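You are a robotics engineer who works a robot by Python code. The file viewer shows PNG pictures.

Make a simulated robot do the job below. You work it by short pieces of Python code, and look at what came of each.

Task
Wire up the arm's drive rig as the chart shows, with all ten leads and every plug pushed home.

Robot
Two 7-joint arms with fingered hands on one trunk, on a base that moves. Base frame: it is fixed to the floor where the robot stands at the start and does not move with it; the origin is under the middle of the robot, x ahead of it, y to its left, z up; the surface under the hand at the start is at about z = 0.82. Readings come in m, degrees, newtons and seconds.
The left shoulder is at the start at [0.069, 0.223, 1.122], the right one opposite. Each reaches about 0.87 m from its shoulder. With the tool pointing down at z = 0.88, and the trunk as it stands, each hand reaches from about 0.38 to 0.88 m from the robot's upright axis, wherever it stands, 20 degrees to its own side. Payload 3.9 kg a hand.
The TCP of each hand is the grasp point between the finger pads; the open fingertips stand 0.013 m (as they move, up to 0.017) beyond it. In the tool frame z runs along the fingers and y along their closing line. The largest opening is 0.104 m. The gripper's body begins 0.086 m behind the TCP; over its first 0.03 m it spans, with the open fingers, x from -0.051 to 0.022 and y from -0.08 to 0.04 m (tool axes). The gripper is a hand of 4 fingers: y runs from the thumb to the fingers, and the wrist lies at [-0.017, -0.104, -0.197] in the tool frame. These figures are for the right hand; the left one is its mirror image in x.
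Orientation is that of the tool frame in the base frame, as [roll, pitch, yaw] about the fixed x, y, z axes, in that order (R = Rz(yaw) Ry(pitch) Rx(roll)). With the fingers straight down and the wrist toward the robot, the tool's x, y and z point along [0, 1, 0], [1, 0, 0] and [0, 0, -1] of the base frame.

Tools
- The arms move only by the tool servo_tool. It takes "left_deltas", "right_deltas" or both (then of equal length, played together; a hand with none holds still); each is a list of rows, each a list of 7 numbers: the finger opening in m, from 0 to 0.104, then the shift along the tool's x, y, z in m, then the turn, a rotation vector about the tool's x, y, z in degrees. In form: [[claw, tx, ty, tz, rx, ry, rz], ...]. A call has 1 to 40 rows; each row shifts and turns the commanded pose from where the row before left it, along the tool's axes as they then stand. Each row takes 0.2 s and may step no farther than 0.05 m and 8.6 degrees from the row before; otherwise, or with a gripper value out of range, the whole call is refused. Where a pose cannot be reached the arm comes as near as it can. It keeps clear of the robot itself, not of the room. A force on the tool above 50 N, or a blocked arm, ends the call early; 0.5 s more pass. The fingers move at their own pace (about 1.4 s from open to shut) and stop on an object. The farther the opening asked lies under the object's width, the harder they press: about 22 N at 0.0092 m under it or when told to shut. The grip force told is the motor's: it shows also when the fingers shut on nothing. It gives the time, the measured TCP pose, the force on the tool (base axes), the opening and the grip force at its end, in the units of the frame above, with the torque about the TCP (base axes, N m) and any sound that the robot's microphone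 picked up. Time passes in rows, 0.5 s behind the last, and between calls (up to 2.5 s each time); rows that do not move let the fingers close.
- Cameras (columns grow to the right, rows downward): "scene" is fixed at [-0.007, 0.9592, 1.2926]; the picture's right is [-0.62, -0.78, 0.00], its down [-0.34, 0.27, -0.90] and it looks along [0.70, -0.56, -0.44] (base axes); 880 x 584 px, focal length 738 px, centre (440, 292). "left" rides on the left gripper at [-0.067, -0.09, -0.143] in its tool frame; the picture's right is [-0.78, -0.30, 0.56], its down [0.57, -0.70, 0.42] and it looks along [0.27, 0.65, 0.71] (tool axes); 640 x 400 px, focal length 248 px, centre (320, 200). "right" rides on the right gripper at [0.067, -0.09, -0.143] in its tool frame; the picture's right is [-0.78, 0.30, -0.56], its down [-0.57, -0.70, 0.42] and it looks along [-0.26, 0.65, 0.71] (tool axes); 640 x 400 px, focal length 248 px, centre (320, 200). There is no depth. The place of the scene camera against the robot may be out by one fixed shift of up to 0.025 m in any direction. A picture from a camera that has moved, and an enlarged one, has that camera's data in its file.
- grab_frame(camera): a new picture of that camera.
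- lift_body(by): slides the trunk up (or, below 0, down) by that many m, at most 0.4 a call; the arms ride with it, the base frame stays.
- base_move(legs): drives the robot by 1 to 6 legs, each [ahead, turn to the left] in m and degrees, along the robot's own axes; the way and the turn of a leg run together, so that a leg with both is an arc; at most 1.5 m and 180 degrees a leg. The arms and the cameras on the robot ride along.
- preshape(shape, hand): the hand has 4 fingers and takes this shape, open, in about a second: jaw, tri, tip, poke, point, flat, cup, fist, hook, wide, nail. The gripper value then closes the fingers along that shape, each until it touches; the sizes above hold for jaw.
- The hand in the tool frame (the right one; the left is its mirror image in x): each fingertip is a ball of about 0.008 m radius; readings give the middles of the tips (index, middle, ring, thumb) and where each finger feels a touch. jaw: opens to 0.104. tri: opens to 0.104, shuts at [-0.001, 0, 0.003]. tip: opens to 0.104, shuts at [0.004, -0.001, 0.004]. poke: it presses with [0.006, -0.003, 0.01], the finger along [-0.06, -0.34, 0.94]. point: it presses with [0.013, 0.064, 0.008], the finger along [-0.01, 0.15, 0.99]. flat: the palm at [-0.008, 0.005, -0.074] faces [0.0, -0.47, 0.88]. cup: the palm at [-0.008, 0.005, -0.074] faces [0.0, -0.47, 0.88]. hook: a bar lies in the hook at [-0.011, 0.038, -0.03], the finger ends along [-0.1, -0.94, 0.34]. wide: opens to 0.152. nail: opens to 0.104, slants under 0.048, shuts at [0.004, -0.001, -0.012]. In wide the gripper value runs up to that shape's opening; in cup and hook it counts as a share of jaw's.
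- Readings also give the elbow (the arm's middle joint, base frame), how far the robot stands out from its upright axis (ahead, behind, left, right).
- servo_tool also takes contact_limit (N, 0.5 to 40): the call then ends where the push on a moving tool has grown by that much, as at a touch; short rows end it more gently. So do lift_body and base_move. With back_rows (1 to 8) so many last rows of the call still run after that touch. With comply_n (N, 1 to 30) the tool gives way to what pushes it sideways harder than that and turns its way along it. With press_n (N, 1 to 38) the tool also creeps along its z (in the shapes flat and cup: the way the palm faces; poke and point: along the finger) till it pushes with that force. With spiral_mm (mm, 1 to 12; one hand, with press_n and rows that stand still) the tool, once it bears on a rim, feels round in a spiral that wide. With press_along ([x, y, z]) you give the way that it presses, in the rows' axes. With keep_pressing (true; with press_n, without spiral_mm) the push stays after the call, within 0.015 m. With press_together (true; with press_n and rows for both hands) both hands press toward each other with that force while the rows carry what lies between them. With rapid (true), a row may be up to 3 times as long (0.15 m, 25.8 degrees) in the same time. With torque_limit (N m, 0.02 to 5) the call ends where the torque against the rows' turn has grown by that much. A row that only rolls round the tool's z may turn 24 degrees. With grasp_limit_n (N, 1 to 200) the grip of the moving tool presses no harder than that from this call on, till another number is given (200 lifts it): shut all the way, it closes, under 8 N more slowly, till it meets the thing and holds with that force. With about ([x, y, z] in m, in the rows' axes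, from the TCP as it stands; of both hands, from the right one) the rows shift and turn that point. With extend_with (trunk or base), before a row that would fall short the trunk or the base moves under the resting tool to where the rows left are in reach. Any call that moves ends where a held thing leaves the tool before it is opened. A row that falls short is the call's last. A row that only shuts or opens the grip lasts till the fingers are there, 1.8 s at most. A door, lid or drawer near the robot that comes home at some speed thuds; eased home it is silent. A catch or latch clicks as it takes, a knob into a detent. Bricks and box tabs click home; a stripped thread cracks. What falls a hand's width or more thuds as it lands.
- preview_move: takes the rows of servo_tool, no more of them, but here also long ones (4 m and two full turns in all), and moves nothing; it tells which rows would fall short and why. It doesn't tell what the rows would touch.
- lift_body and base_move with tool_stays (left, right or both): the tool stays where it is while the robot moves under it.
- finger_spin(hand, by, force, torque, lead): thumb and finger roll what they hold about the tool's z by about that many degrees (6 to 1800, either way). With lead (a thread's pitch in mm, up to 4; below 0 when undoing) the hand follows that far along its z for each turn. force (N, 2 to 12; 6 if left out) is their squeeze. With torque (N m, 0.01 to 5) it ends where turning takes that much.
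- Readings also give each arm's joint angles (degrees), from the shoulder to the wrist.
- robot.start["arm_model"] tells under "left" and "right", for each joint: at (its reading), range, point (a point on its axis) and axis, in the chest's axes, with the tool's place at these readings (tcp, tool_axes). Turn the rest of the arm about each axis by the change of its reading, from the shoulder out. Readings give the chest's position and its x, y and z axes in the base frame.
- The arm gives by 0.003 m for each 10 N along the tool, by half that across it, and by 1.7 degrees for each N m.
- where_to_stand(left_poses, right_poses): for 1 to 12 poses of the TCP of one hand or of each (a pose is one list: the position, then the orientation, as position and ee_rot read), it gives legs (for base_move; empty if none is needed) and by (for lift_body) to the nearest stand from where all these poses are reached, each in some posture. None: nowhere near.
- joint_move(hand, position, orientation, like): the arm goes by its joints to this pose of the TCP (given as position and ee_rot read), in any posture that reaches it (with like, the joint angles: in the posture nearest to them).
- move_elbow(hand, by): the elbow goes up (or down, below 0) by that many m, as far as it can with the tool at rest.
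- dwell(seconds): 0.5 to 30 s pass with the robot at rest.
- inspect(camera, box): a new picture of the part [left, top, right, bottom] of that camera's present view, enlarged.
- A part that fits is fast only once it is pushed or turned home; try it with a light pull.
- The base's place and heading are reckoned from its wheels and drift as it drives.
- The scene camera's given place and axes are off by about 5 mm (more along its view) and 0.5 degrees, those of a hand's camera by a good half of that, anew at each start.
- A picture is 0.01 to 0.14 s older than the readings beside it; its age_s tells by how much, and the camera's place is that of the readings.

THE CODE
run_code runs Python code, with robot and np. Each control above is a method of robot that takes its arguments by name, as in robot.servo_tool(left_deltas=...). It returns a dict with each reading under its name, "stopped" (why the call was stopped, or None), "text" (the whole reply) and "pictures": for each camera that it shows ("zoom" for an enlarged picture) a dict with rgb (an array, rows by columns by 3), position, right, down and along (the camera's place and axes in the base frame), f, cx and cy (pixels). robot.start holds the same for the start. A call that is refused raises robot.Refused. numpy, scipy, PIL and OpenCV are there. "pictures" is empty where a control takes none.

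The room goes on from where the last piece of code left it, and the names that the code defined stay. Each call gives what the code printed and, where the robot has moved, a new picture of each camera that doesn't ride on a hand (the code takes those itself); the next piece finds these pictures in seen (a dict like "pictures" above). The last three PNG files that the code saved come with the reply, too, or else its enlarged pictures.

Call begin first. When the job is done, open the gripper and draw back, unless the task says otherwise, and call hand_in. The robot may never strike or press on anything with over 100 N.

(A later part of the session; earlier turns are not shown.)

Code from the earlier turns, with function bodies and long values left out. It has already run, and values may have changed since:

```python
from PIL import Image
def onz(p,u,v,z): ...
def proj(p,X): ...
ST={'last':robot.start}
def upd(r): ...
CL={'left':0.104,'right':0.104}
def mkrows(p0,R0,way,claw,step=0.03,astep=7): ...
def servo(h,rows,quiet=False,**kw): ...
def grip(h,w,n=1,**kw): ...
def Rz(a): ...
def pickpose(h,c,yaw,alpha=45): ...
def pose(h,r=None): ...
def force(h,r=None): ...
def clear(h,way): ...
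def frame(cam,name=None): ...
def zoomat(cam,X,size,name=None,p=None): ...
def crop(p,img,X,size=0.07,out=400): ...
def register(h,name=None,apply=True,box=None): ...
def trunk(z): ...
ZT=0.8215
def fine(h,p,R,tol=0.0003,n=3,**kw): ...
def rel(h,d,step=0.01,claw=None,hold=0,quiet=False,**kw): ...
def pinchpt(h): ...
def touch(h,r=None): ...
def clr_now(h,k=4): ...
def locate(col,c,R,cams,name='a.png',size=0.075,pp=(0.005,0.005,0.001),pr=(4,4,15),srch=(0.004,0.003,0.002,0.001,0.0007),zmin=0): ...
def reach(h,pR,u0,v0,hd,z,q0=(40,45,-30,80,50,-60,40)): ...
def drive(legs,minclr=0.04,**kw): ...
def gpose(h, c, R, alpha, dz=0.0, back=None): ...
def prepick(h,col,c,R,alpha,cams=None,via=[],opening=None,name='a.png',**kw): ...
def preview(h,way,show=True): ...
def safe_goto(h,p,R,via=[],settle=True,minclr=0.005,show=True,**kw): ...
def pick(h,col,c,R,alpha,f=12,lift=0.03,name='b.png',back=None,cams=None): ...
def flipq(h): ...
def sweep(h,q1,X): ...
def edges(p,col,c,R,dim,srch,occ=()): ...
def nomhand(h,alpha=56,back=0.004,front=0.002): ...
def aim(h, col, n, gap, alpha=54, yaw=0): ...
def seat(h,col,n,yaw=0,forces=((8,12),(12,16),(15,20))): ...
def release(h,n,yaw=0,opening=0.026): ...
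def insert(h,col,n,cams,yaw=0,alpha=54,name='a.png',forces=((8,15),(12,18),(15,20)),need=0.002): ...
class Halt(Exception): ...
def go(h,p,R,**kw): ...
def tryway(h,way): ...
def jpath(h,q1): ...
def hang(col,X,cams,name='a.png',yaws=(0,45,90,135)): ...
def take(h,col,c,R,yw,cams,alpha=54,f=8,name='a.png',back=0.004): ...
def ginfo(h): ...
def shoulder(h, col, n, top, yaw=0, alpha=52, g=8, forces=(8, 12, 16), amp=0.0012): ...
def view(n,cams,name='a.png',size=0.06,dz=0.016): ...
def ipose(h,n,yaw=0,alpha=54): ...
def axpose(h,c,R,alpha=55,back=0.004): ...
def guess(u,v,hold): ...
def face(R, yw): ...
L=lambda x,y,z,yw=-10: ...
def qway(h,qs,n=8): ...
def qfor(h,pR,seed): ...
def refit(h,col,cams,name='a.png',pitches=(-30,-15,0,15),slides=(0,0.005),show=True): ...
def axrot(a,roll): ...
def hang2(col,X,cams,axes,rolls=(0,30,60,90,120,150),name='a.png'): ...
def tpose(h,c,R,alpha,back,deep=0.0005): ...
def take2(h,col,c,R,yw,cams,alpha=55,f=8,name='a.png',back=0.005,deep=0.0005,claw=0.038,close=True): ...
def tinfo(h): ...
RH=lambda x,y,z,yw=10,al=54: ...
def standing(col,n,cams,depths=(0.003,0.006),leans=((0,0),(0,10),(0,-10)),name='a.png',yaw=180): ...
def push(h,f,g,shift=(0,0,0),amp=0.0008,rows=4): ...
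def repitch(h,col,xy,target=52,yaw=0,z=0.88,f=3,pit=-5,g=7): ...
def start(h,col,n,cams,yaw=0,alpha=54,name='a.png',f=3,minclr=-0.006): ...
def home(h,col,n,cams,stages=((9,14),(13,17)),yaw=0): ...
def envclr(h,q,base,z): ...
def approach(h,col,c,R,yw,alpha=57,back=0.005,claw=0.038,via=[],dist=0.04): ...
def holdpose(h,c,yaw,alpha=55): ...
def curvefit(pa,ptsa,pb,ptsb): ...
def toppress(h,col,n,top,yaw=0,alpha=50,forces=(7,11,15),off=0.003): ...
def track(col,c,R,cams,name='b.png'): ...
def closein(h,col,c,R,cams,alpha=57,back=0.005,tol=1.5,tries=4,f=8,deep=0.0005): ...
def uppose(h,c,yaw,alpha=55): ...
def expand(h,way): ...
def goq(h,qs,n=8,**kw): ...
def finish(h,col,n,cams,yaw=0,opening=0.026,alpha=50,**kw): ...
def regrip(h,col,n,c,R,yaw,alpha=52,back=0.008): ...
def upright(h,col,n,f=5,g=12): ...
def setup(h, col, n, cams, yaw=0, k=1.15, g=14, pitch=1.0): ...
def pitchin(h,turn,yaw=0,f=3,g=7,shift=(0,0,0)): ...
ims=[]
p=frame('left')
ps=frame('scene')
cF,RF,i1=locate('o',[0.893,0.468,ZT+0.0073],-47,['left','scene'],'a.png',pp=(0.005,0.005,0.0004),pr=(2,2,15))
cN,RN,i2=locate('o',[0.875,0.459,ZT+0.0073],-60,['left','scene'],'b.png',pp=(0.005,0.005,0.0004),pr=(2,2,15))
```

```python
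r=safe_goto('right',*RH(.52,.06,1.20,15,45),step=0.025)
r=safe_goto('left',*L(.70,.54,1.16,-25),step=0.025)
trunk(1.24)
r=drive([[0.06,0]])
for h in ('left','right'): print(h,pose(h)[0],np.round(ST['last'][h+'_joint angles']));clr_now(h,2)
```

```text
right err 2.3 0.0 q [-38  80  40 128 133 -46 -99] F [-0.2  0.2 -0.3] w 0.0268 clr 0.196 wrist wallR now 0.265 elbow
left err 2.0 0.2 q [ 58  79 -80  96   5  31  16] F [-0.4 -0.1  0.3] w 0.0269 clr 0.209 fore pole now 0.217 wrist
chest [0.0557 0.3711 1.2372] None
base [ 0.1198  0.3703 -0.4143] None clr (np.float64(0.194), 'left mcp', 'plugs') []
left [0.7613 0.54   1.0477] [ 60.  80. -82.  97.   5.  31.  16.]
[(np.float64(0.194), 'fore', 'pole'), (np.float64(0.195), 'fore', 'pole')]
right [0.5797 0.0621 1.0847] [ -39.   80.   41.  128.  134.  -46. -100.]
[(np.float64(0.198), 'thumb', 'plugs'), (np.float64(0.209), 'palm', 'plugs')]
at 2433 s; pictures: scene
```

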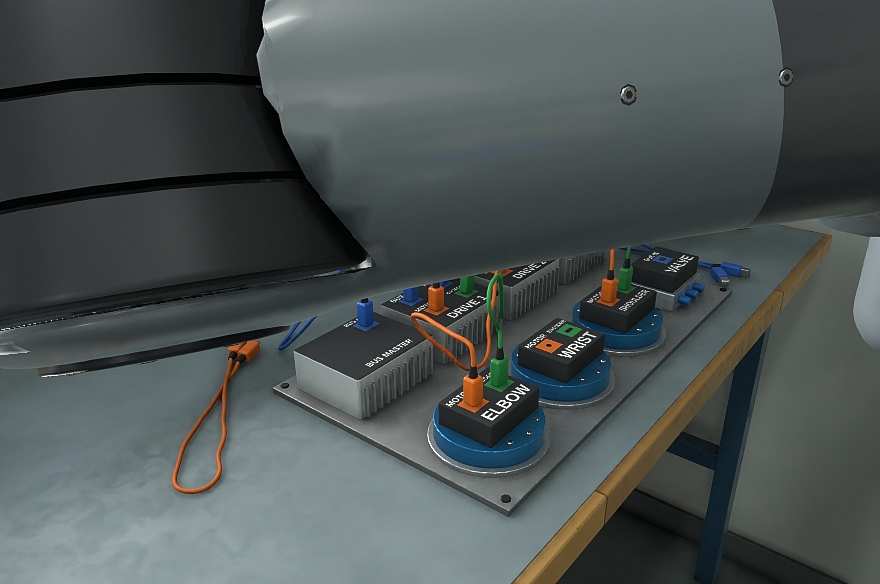

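```python
h='left';yw=-57;lf=Rz(yw)@[0,1,0]
g=cF+lf*0.008;g[2]=ZT+0.0146+0.008+0.05
q=qfor(h,pickpose(h,g,yw,57),[41,10,-35,55,-2,-58,111]);print(q.round())
r=go(h,*pickpose(h,g,yw,57),claw=0.0,step=0.02,via=[pickpose(h,g+[-0.03,0.04,0.08],yw,57)])
cF,RF,i1=locate('o',cF,RF,['left'],'a.png',pp=(0.005,0.005,0.0004),pr=(2,2,15))
cN,RN,i2=locate('o',cN,RN,['left'],'b.png',pp=(0.005,0.005,0.0004),pr=(2,2,15))
print(pinchpt(h))
```

```text
[ 45.  14. -32.  59.   8. -60.  99.]
left err 0.6 0.2 q [  83   36 -112   69   51  -38  146] F [ 0.  -0.4  0.1] w 0.0 clr 0.079 fore drives now 0.088 palm
plug [0.8881 0.4672 0.8288] yaw -56.8 pitch/roll [ 0.8 -2.2] 68 / 92 sd [0.1 0.1 0.4 1.3 1.5 0.6]
plug [0.8704 0.4636 0.8289] yaw -68.0 pitch/roll [ 1.  -3.7] 82 / 99 sd [0.1 0.1 0.4 1.4 1.1 0.4]
(array([0.897 , 0.4699, 0.8978]), array([0.8909, 0.4806, 0.891 ]))
at 2440 s; pictures: scene, a.png, b.png
```

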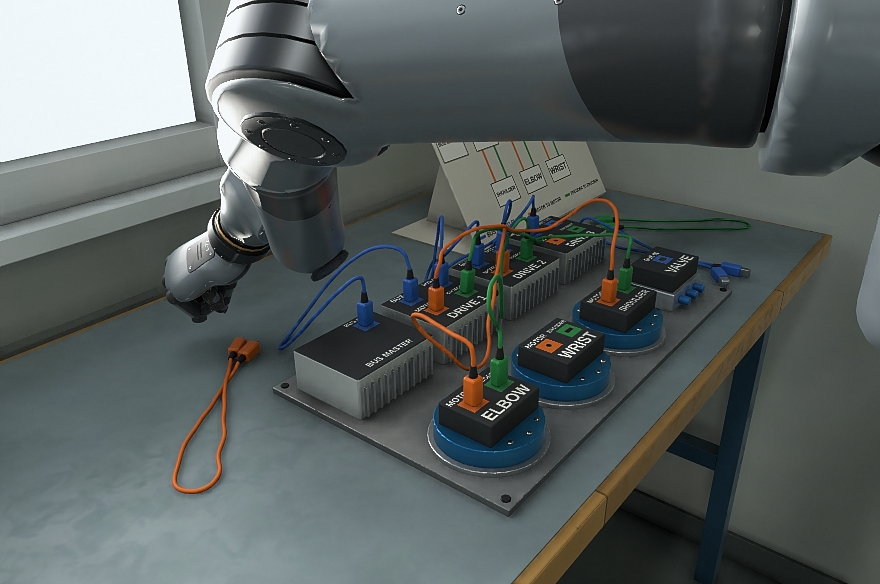

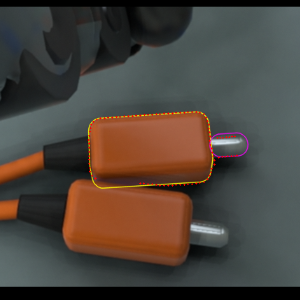

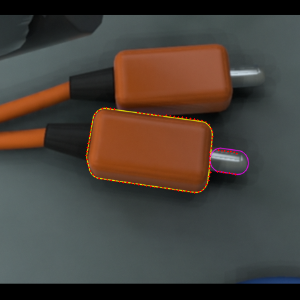

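```python
i,t=pinchpt(h);tg=cF-RF[:,0]*0.002;e=tg-t;e[2]=ZT+0.0146+0.008+0.008-t[2]
p0,R0=pose(h);way=[(p0+e,R0),(p0+e+[0,0,-0.008],R0),(p0+e+[0.003,0.055,-0.008],R0)];print(clear(h,expand(h,way))[0],preview(h,expand(h,way),show=False)['text'][:30])
go(h,p0+e,R0,step=0.01);fine(h,p0+e,R0,tol=0.0008,n=2)
r=rel(h,[0,0,-0.014],step=0.002,contact_limit=2)
i,t=pinchpt(h);print(t-cF,i-cF,force(h))
```

```text
(np.float64(0.032), 'fore', 'drives', 2, 5) every row is in reach
left fin
left err 1.7 0.0 q [  78   31 -112   63   47  -37  148] F [ 0.3  0.  -0.1] w 0.0 clr 0.04 fore drives now 0.052 flange
left p [0.8895 0.466  0.8495] F [-0.7 -0.6  0.6] w 0.0 g 17.3  stop stopped in row 6 (left hand): the force on the tool changed by as much as was asked; the commanded pose now li {}
[-0.0001  0.0022  0.0172] [ 0.0052 -0.0077  0.024 ] [-0.6566 -0.5558  0.6   ]
at 2445 s; pictures: scene
```

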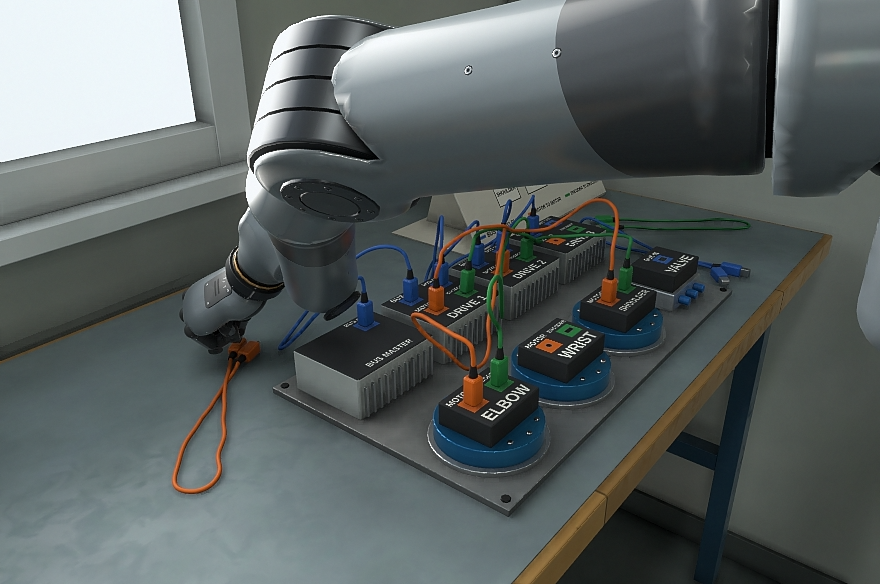

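```python
p0,R0=pose(h);way=[(p0,R0)]*3+[(p0+np.array([0.002,0.055,0])*s,R0) for s in np.linspace(0,1,15)[1:]]
r=servo(h,mkrows(p0,R0,way,CL[h]),press_n=2,press_along=[float(x) for x in R0.T@[0,0,-1.]])
r=rel(h,[0,0,0.05],step=0.01,hold=1)
X=np.array([0.875,0.495,0.83]);ims=[]
for k in ('scene','left'):
    p=zoomat(k,X,147 if k=='scene' else 220);ims.append(crop(p,p['rgb'],X,0.14,500))
Image.fromarray(np.hstack(ims)).save('a.png')
```

```text
left p [0.8927 0.5204 0.8419] F [-0.7  0.9  0.5] w 0.0 g 17.1  stop  {}
left p [0.8914 0.5202 0.8921] F [-0.2 -1.3  0. ] w 0.0 g 17.2  stop  {}
at 2450 s; pictures: scene, a.png
```

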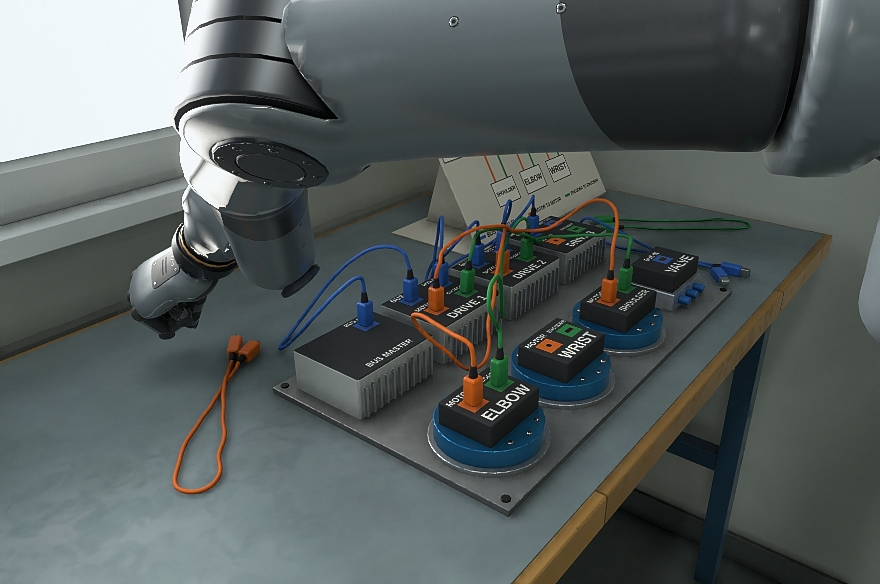

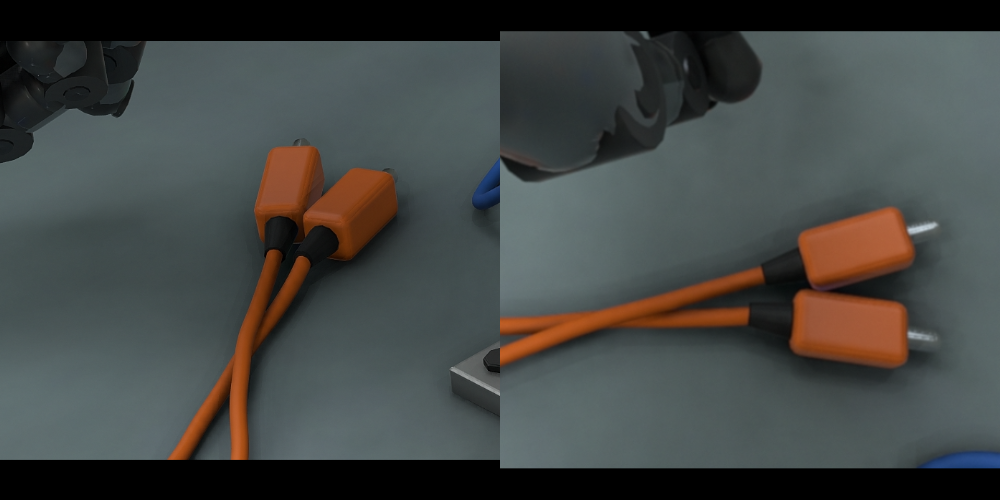

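```python
grip(h,0.02,2,quiet=True)
X=np.array([0.845,0.52,0.827]);PS={};ims=[]
for k in ('scene','left'):
    p=zoomat(k,X,147 if k=='scene' else 160);PS[k]=p;im=p['rgb'].copy();print(im.shape)
    Image.fromarray(im).save('a.png' if k=='scene' else 'b.png')
```

```text
(584, 880, 3)
(400, 640, 3)
at 2452 s; pictures: scene, a.png, b.png
```

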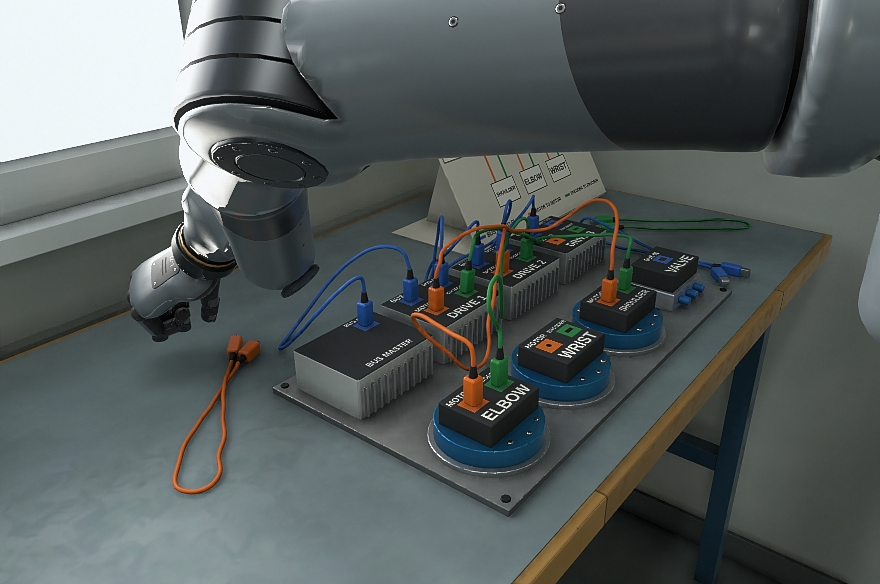

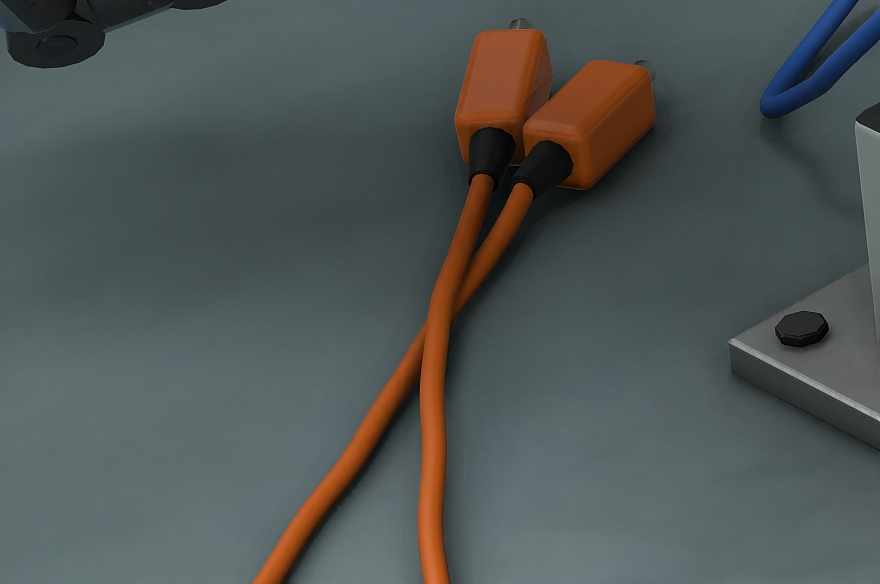

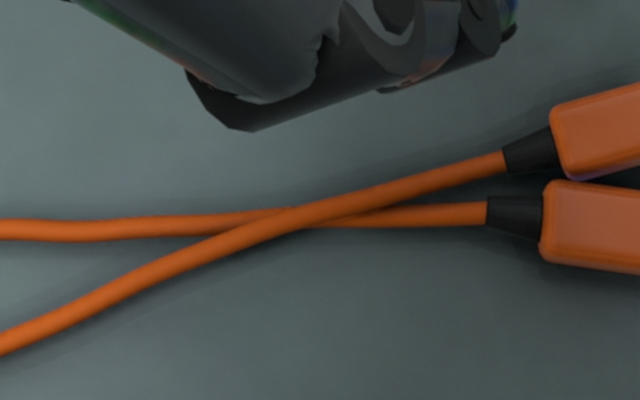

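```python
A=onz(PS['left'],300,217,ZT+0.0068);B=onz(PS['left'],400,190,ZT+0.0068);print(A,B,onz(PS['scene'],439,315,ZT+0.0068))
yw=np.degrees(np.arctan2(*(B-A)[[1,0]]));print(yw)
g=A.copy();g[2]=ZT+0.0105
p,Rt=pickpose(h,g,yw,57)
go(h,p+[0,0,0.012],Rt,claw=0.018,step=0.012,via=[(p+[0,0,0.05],Rt)]);fine(h,p+[0,0,0.012],Rt,tol=0.0008,n=2)
r=rel(h,[0,0,-0.012],step=0.002,contact_limit=2)
i,t=pinchpt(h);print(i-g,t-g)
r=grip(h,0,3,grasp_limit_n=6)
r=rel(h,[0,0,0.012],step=0.004,hold=1)
ims=[]
for k in ('scene','left'):
    p=zoomat(k,g,147 if k=='scene' else 200);ims.append(crop(p,p['rgb'],g,0.12,500))
Image.fromarray(np.hstack(ims)).save('a.png')
```

```text
[0.8397 0.5218 0.8283] [0.8549 0.5059 0.8283] [0.8363 0.5264 0.8283]
-46.30553599517243
left err 0.9 0.3 q [  68   45 -100   80   33  -51  156] F [ 0.  -0.5  0.1] w 0.0187 clr 0.029 thumb drives now 0.03 thumb
left p [0.8367 0.5253 0.8332] F [0.3 0.7 0.2] w 0.0187 g 0.0  stop  {}
[ 0.0134  0.0115 -0.0008] [-0.0116 -0.0128  0.0009]
left p [0.8367 0.5253 0.8331] F [ 0.  -0.   0.6] w 0.0001 g 3.0 ---t stop  {}
left p [0.8363 0.5243 0.8441] F [ 0.8 -0.1  0.5] w 0.0001 g 4.1  stop  {}
at 2461 s; pictures: scene, a.png
```

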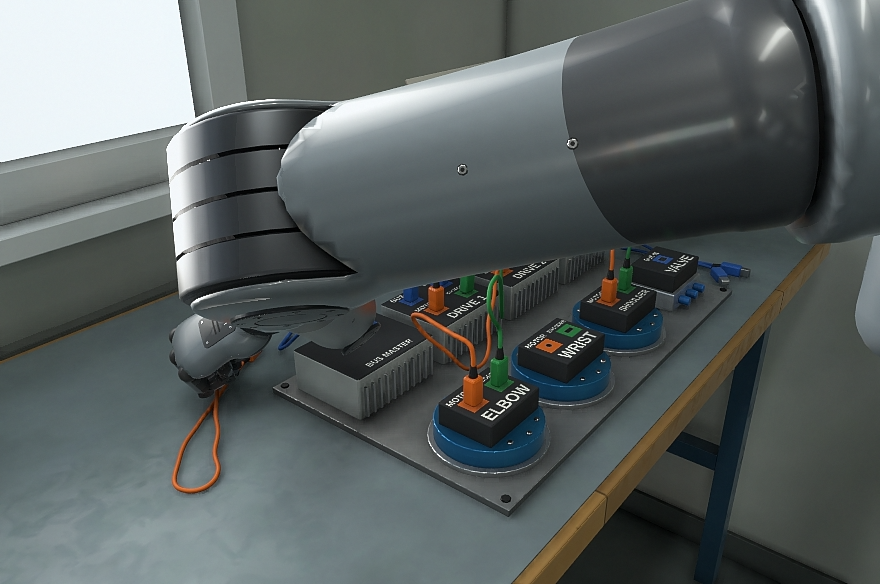

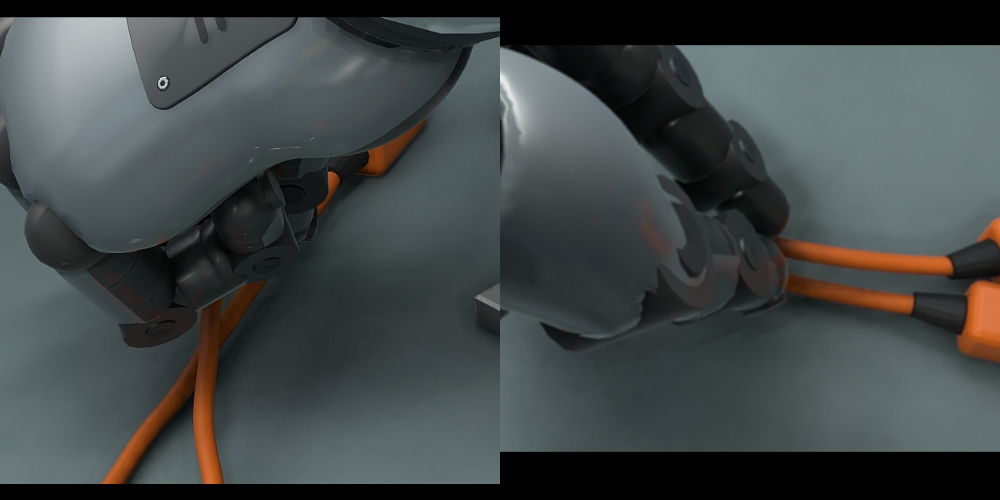

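```python
r=rel(h,[0.012,0.055,0.008],step=0.005,hold=1)
ims=[];g=np.array([0.86,0.51,0.83])
for k in ('scene','left'):
    p=zoomat(k,g,147 if k=='scene' else 260);ims.append(crop(p,p['rgb'],g,0.16,500))
Image.fromarray(np.hstack(ims)).save('a.png')
```

```text
left p [0.8482 0.5796 0.8527] F [-0.4  0.9 -0.1] w 0.0001 g 6.2  stop  {}
at 2464 s; pictures: scene, a.png
```

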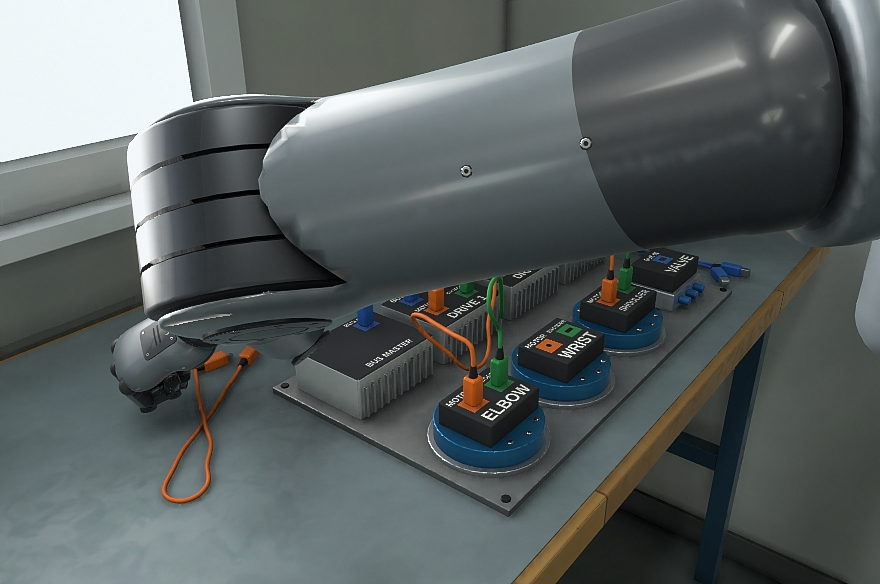

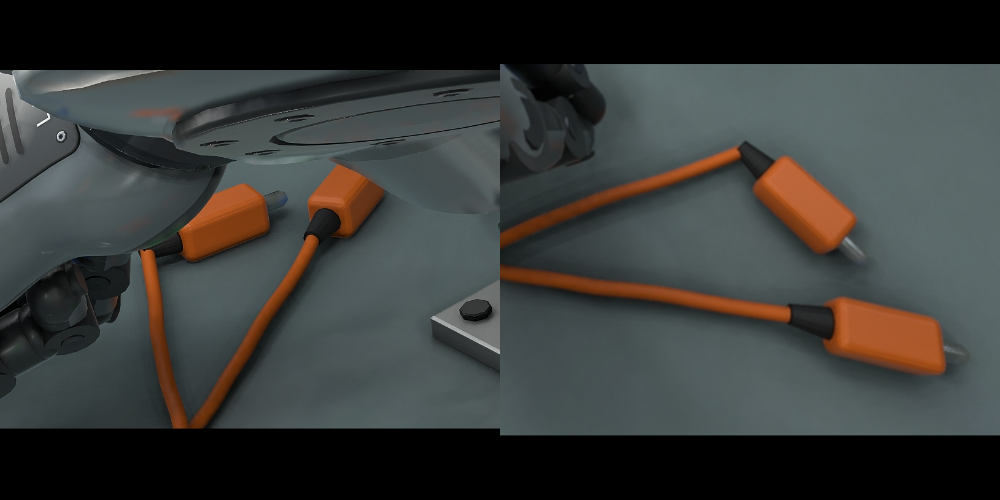

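```python
grip(h,0.022,1,quiet=True)
r=rel(h,[0,0,0.04],step=0.01,hold=1,quiet=True)
p=frame('scene');print(onz(p,217,361,ZT+0.007),onz(p,228,357,ZT+0.007),onz(p,200,368,ZT+0.007))
a=onz(p,228,357,ZT+0.007);b=onz(p,200,368,ZT+0.007);yw=np.degrees(np.arctan2(*(a-b)[[1,0]]));print(yw)
c,R,info=locate('o',onz(p,216,361,ZT+0.0073),yw,['left'],'a.png',pp=(0.005,0.005,0.0004),pr=(2,2,15))
for al in (57,):
    pr=gpose(h,c,R,al);q=qfor(h,pr,ST['last'][h+'_joint angles']);print(q.round());way=expand(h,[(pr[0]+[0,0,0.05],pr[1]),pr]);print(preview(h,way,show=False)['text'][:200],clear(h,way)[0])
```

```text
[0.8837 0.5017 0.8285] [0.881  0.4878 0.8285] [0.8862 0.5238 0.8285]
-98.28772062046575
plug [0.8828 0.5032 0.8289] yaw -98.9 pitch/roll [ 0.6 -2.9] 95 / 104 sd [0.2 0.1 0.4 1.3 1.4 0.6]
[  71.   26. -132.   24.   18.   29.  158.]
every row is in reach
left fingertips at the last pose, as now bent (base frame): [[0.755, 0.705, 0.83], [0.725, 0.74, 0.866], [0.715, 0.758, 0.863], [0.716, 0.7, 0.833]] (np.float64(0.042), 'rmcp', 'table', 7, 8)
at 2469 s; pictures: scene, a.png
```

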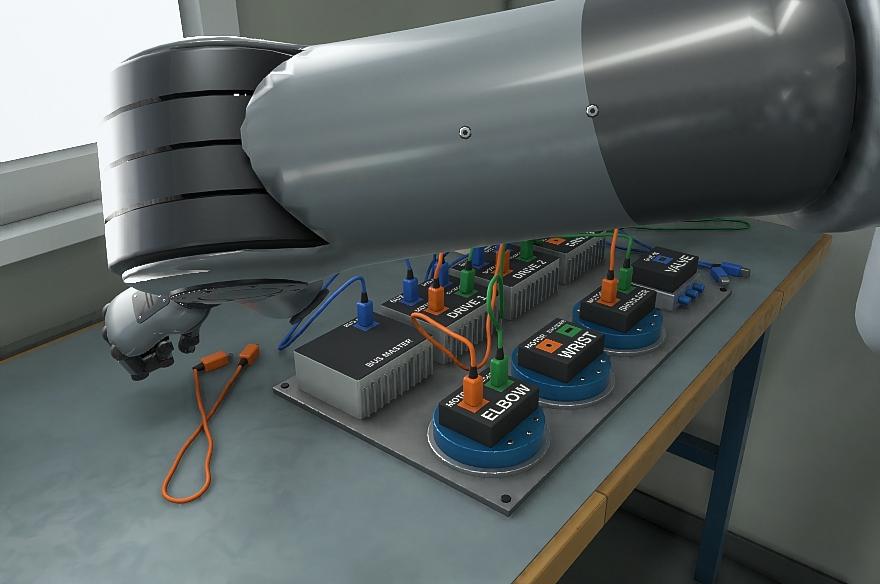

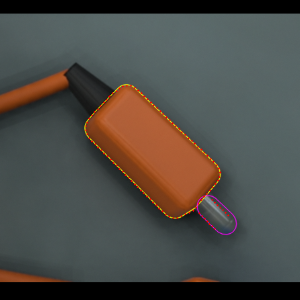

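```python
out=prepick(h,'o',c,R,57,name='a.png',step=0.015)
c,R=out
c2,R2,ps=pick(h,'o',c,R,57,f=11);ginfo(h);tinfo(h)
```

```text
left err 1.5 0.4 q [ 70  39 -83  47 110 -32  29] F [-0.2  0.4  0.2] w 0.0236 clr 0.092 rmcp table now 0.091 rmcp
plug [0.8832 0.5054 0.8289] yaw -98.4 pitch/roll [ 0.1 -4.2] 87 / 94 sd [0.1 0.1 0.4 1.6 1.2 0.6]
down True tips z 0.0096 0.0118 off [1.2 1.6 3.4] []
left p [0.8855 0.5138 0.8316] F [ 0.4 -0.2  2.4] w 0.0102 g 10.6 i--t stop  {}
left p [0.884  0.5129 0.8608] F [ 0.6 -0.1  0.4] w 0.0102 g 4.7 i--t stop  {}
left p [0.884  0.5125 0.8608] F [-0.  -0.4  0.3] w 0.0097 g 7.5 i--t stop  {}
tip [0.8834 0.5045 0.8574] axis [-0.178 -0.984 -0.003] nyaw -13.1 51 / 62 sd [0.4 0.2 1.  2.2 2.2 1.1] shift [] align []
left alpha 57.0 side tilt -1.9 normal vs closing 3.9 pinch in plug [-2.9 -0.9  2.8]
contacts in plug [array([-2.7,  7. ,  2.9]), array([-1.8, -9.3,  2.9])]
at 2481 s; pictures: scene, a.png, b.png
```

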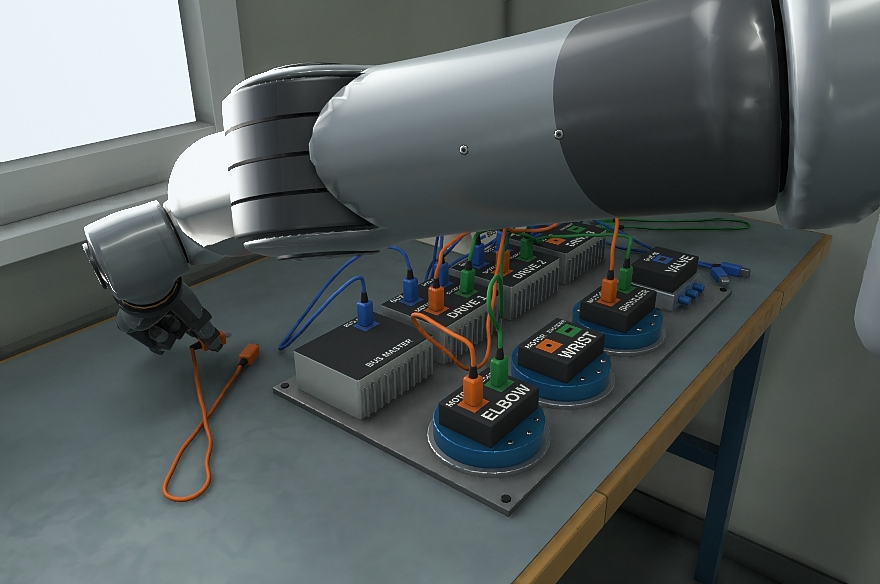

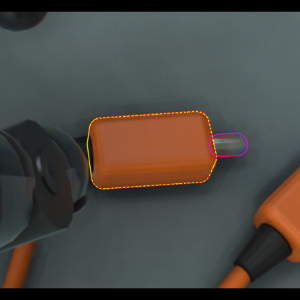

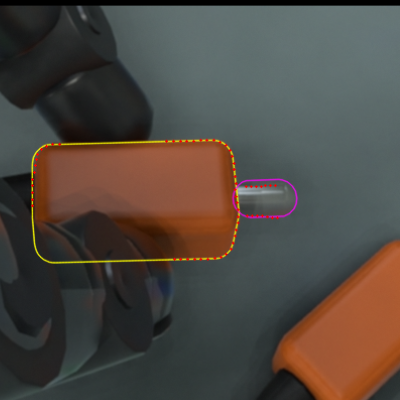

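```python
grip(h,0,1,grasp_limit_n=11,quiet=True)
q0=ST['last'][h+'_joint angles']
for tg in [holdpose(h,[.84,.55,1.08],-35),holdpose(h,[.80,.52,1.30],-35)]:
    print(qfor(h,tg,q0).round(),preview(h,expand(h,[(pose(h)[0]+[0,0,0.08],pose(h)[1]),tg]),show=False)['text'][:120])
print(reach(h,holdpose(h,[.70,.40,1.56],-35),0.06,0.37,0,1.45,q0),reach(h,holdpose(h,[.80,.52,1.52],-35),0.12,0.37,0,1.45,q0))
r=go(h,*holdpose(h,[.84,.55,1.08],-35),via=[(pose(h)[0]+[0,0,0.08],pose(h)[1])],step=0.015)
```

```text
[ 56.  58. -84.  87.  96.  68.   2.] every row is in reach
left fingertips at the last pose, as now bent (base frame): [[0.683, 0.736, 1.092], [0.631, 0.771,
[ 88.  81. -93. 116. 125.  59. -11.] every row is in reach
left fingertips at the last pose, as now bent (base frame): [[0.651, 0.697, 1.312], [0.6, 0.732, 1
([99, 70, -91, 123, 144, 66, -30], 0) ([88, 81, -93, 117, 125, 59, -12], 0)
left err 2.2 0.3 q [ 24   0  12  67 -34  44  60] F [ 0.   0.1 -0.4] w 0.0092 clr 0.059 fore table now 0.075 fore
at 2487 s; pictures: scene
```

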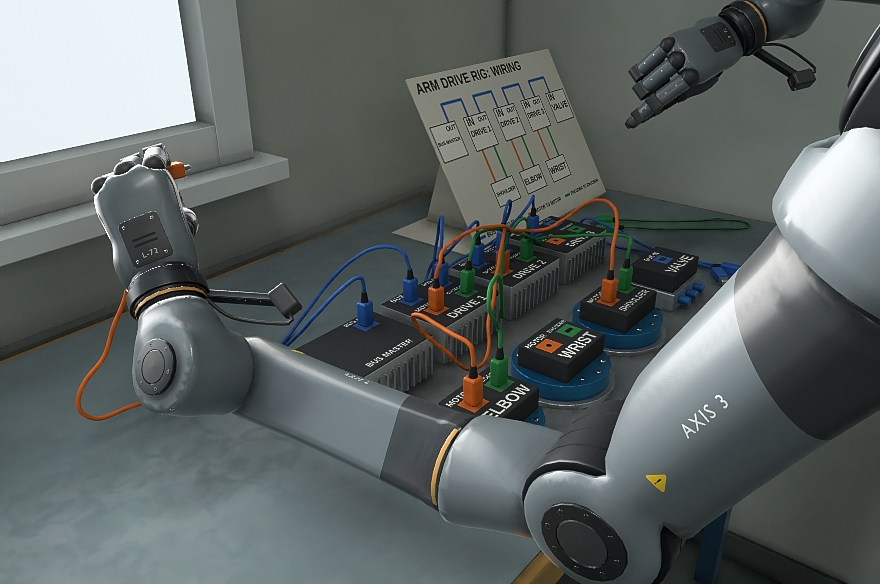

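```python
trunk(1.45)
r=go(h,*holdpose(h,[.82,.53,1.45],-35),step=0.015)
r=go(h,*holdpose(h,[.78,.48,1.58],-35),step=0.012)
r=drive([[-0.06,0]])
for k in ('left','right'): print(k,pose(k)[0],np.round(ST['last'][k+'_joint angles']));clr_now(k,2)
```

```text
chest [0.1172 0.3711 1.4478] None
left err 1.2 0.3 q [ 24   7   2  90 -37  20  74] F [-0.1  0.3 -0.6] w 0.0115 clr 0.228 fore plugs now 0.292 wrist
left err 1.6 0.4 q [ 32  22 -10 105 -35  -6  86] F [-0.3  0.  -0.5] w 0.0104 clr 0.268 elbow motors now 0.326 elbow
base [ 0.0564  0.3711 -0.7143] None clr (np.float64(0.264), 'right elbow', 'wallR') []
left [0.7113 0.4857 1.5847] [ 32.  22. -10. 105. -35.  -7.  86.]
[(np.float64(0.351), 'elbow', 'table'), (np.float64(0.37), 'fore', 'pole')]
right [0.5123 0.0615 1.3035] [-39.  80.  42. 129. 134. -46. -99.]
[(np.float64(0.264), 'elbow', 'wallR'), (np.float64(0.311), 'fore', 'wallR')]
at 2500 s; pictures: scene
```

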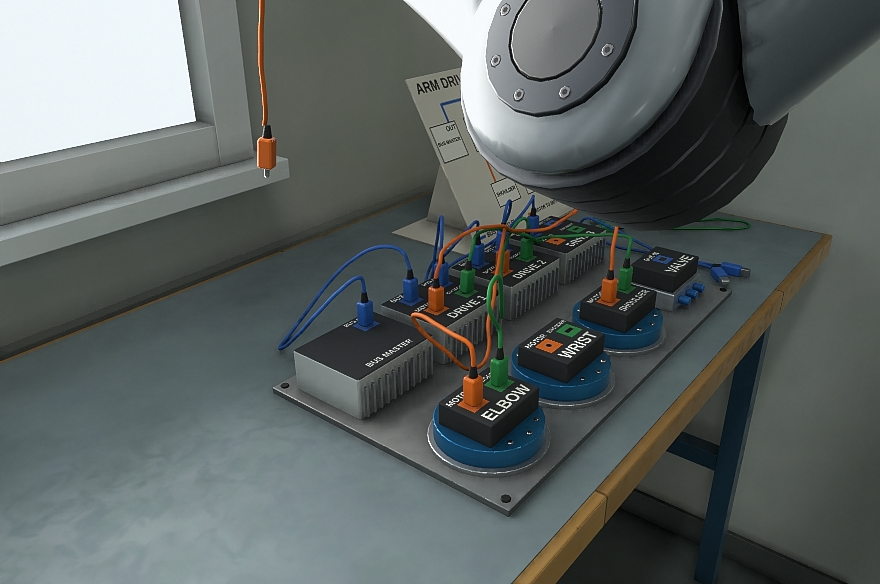

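```python
r=go('right',*RH(.56,.12,1.13,10,42),step=0.02)
m=register('right','b.png')
r=go('left',*holdpose('left',[.70,.34,1.59],-35),step=0.008)
print(ST['last']['left_elbow'])
```

```text
right err 5.1 0.3 q [  1  85 -24 124 117 -18 -96] F [ 0.1 -0.5  0. ] w 0.0268 clr 0.227 elbow wallR now 0.225 thumb
too few ['W_mot', 'W_enc']
left err 1.9 0.2 q [ 38   3 -19 101 -49 -15  80] F [-0.2 -0.3 -0.3] w 0.0118 clr 0.284 elbow plugs now 0.314 elbow
[0.1863, 0.6294, 1.2359]
at 2512 s; pictures: scene, b.png
```

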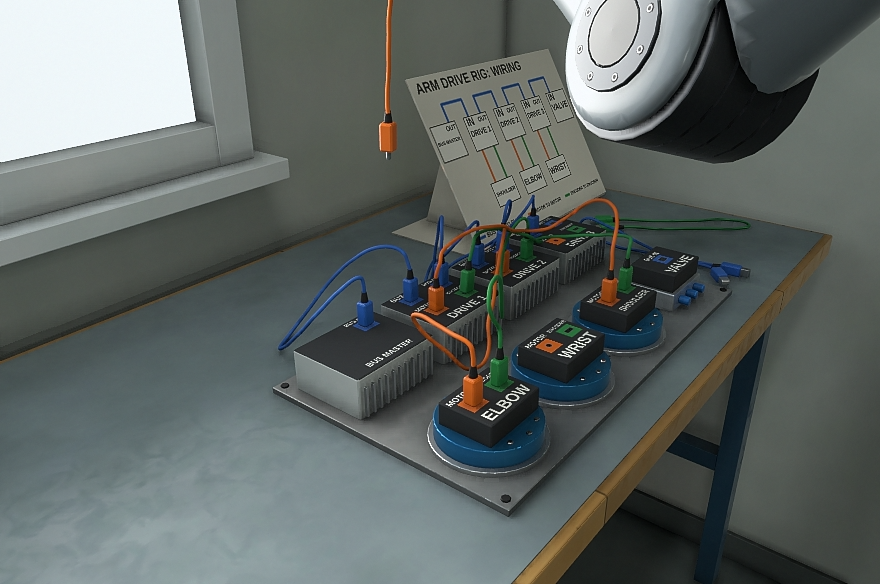

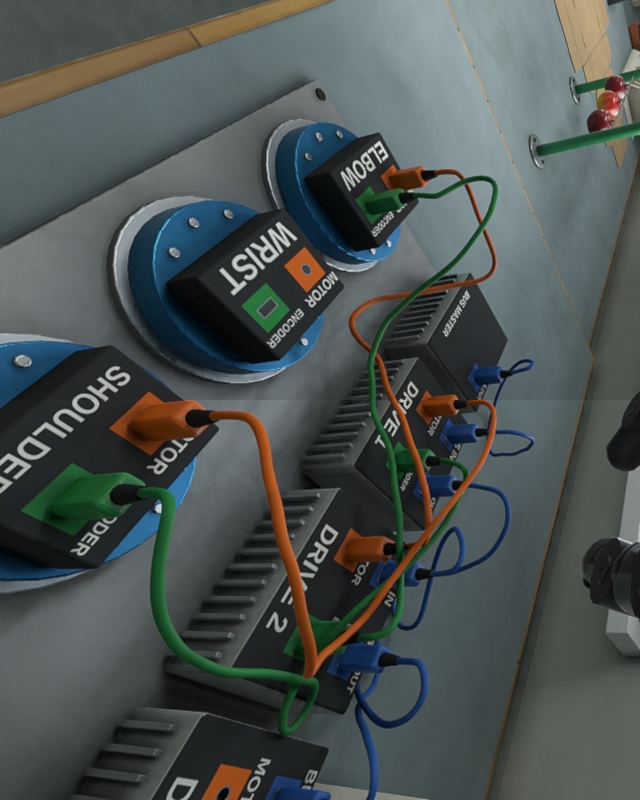

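```python
r=go('right',*RH(.56,.0,1.14,15,42),step=0.02)
m=register('right','b.png')
```

```text
right err 1.7 0.4 q [ -12   78    0  104  135  -47 -121] F [-0.1 -0.3 -0.7] w 0.0268 clr 0.23 elbow wallR now 0.264 elbow
register right 6 shift mm [-0.5 -1.  -0.7] yaw -0.0 max res 0.13
at 2517 s; pictures: scene, b.png
```

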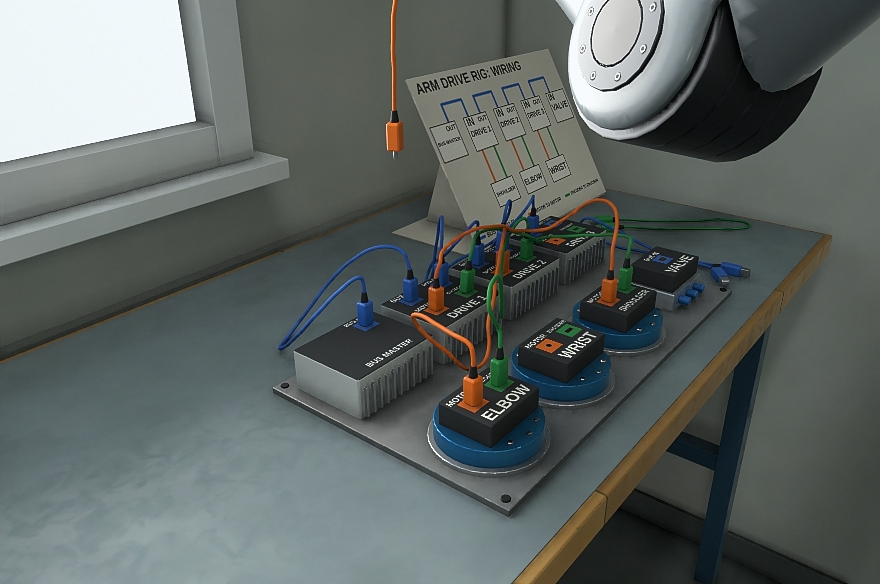

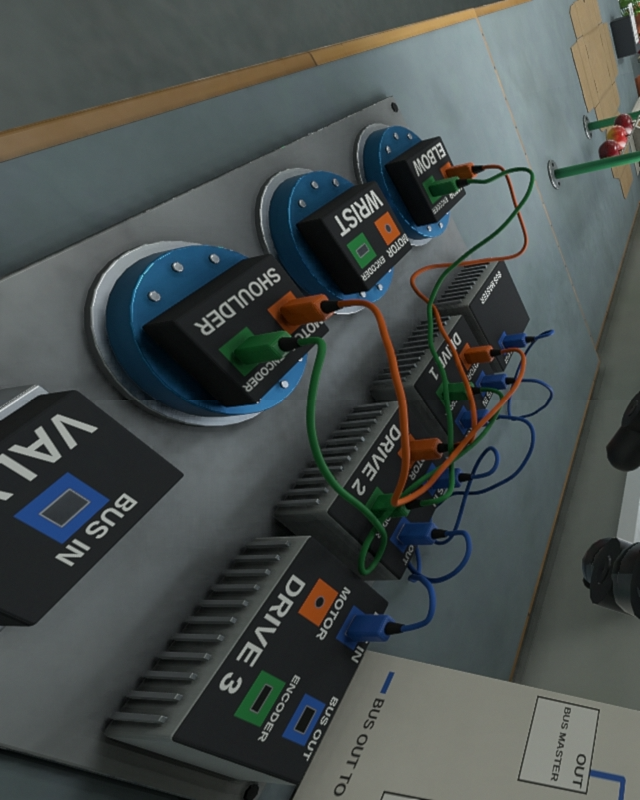

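```python
r=go('right',*RH(.60,.30,1.13,15,54),step=0.02,claw=0.038)
upd(robot.dwell(seconds=12))
p=frame('scene');X=np.array([0.70,0.37,1.12]);print(proj(p,X[None]))
out=hang('o',X,['right','scene'])
```

```text
right err 4.7 0.5 q [ 10  51 -40 123  46 -20 -58] F [ 0.2  0.5 -0.1] w 0.0376 clr 0.162 palm other fore now 0.229 cam
[[397.1204 117.8861]]
tri [0.7057 0.3667 1.0977] [0.0002 0.0002]
[(26, 99, 172, 26), (26, 99, 172, 26), (117, 99, 173, 25), (117, 100, 175, 25)]
hang [0.7053 0.367  1.0987] [ 0.03 -0.03 -1.  ] nyaw 26
at 2533 s; pictures: scene, a.png
```

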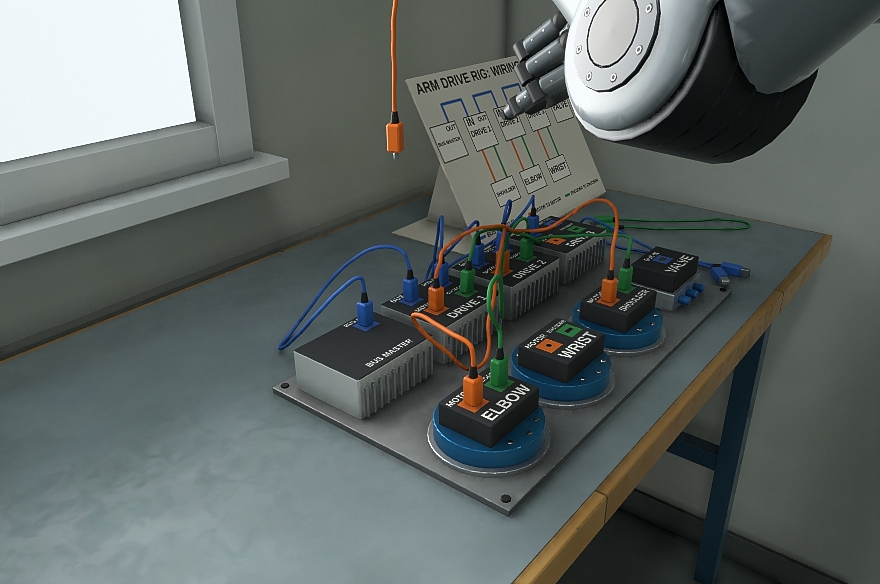

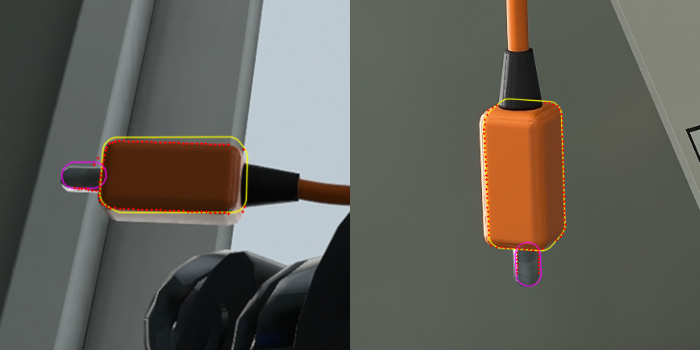

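```python
c,R=out;h='right'
c,R=approach(h,'o',c,R,20,alpha=55)
upd(robot.dwell(seconds=1))
c,R,info=track('o',c,R,['right','scene'],'a.png')
X=c;Image.fromarray(np.hstack([crop(p,p['rgb'],X,0.06,500) for p in (zoomat(k,X,147 if k=='scene' else 110) for k in ('right','scene'))])).save('b.png')
i,t=pinchpt(h);print((R.T@(i-c)*1000).round(1),(R.T@(t-c)*1000).round(1))
```

```text
right err 1.0 0.2 q [  41   43  -55   93  100  -19 -103] F [-0.4  0.3 -0.1] w 0.0376 clr 0.161 fore other fore now 0.183 cam
plug [0.7074 0.3652 1.0979] [-0.   -0.01 -1.  ] -164 112 / 131
[ -6.9 -28.9   7.2] [-3.8 24.8  2.1]
at 2538 s; pictures: scene, a.png, b.png
```

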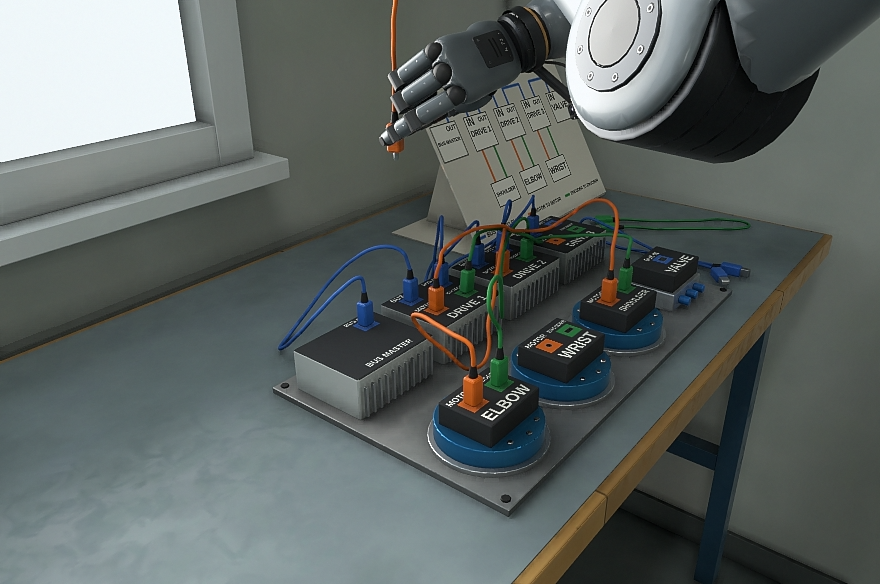

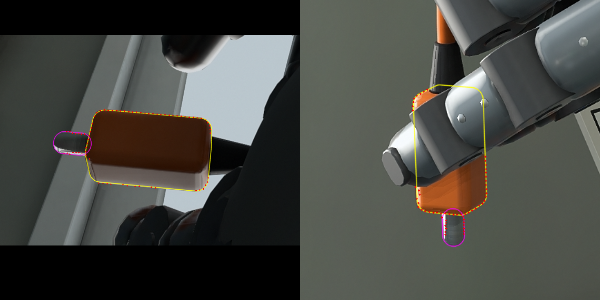

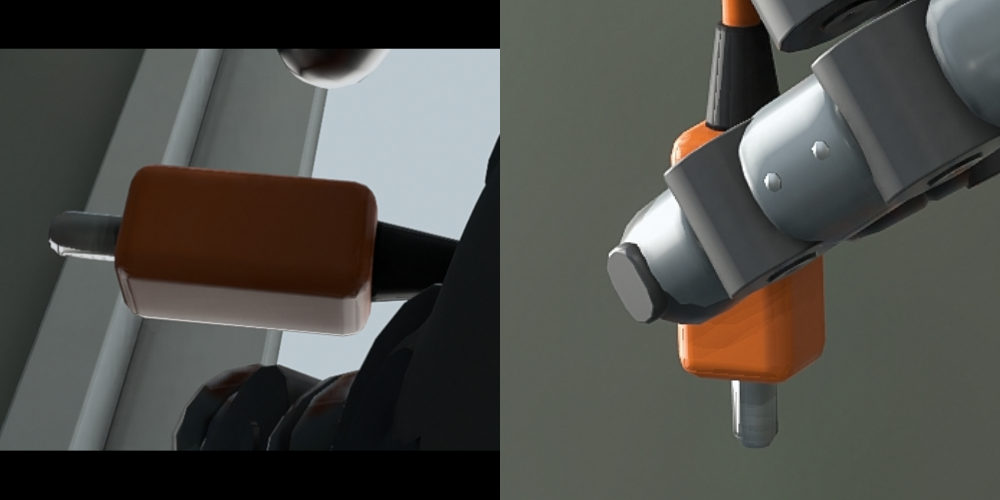

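```python
out=closein(h,'o',c,R,['right','scene'],alpha=54,deep=0.0003,f=9)
print(out if out is True else 'not closed')
```

```text
plug [0.7095 0.3603 1.0992] [ 0. -0. -1.] -165 85 / 104
off [-1.8  4.9  0.2]
plug [0.7105 0.3601 1.0983] [-0.01  0.01 -1.  ] -163 138 / 156
off [ 1.4  0.7 -1.6]
plug [0.7125 0.3565 1.0991] [ 0.   -0.01 -1.  ] -162 110 / 144
off [-2.3  3.7 -1.4]
plug [0.7155 0.3552 1.0985] [ 0.01 -0.   -1.  ] -164 137 / 151
off [ 1.4  3.1 -2.1]
not closed
at 2548 s; pictures: scene, b.png
```

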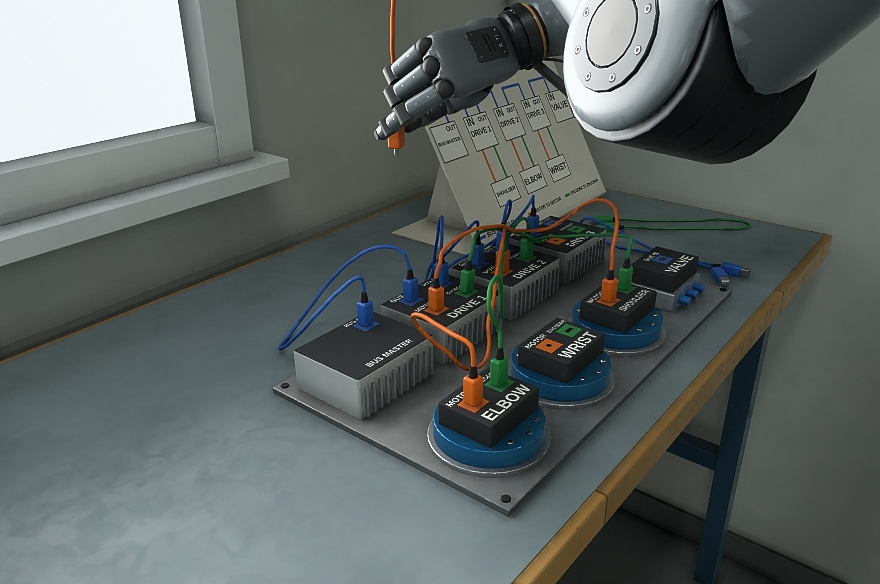

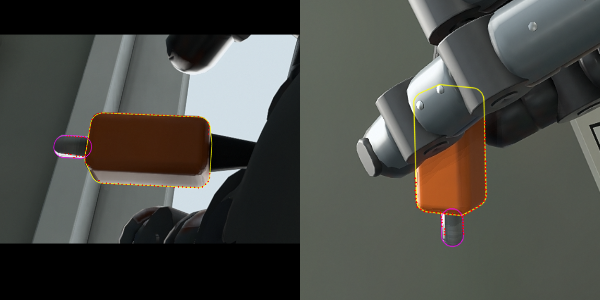

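```python
c,R=out;print(pose('left')[0],touch(h))
r=ST['last'];p,Rt=pose(h)
for k,tp in enumerate(r['right_fingertips']): print(k,(R.T@(p+Rt@np.array(tp)-c)*1000).round(1))
upd(robot.dwell(seconds=2))
c,R,info=track('o',c,R,['right','scene'],'a.png')
X=c+[0,0,0.03];Image.fromarray(np.hstack([crop(p,p['rgb'],X,0.12,500) for p in (zoomat(k,X,180) for k in ('right','scene'))])).save('b.png')
```

```text
[0.6984 0.345  1.5914] None
0 [ -8.5 -30.5   1.4]
1 [-46.7   5.6  33.1]
2 [-65.1  13.   28.6]
3 [-3.9 23.2  3.5]
plug [0.7155 0.3551 1.0984] [ 0. -0. -1.] -165 135 / 148
at 2550 s; pictures: scene, a.png, b.png
```

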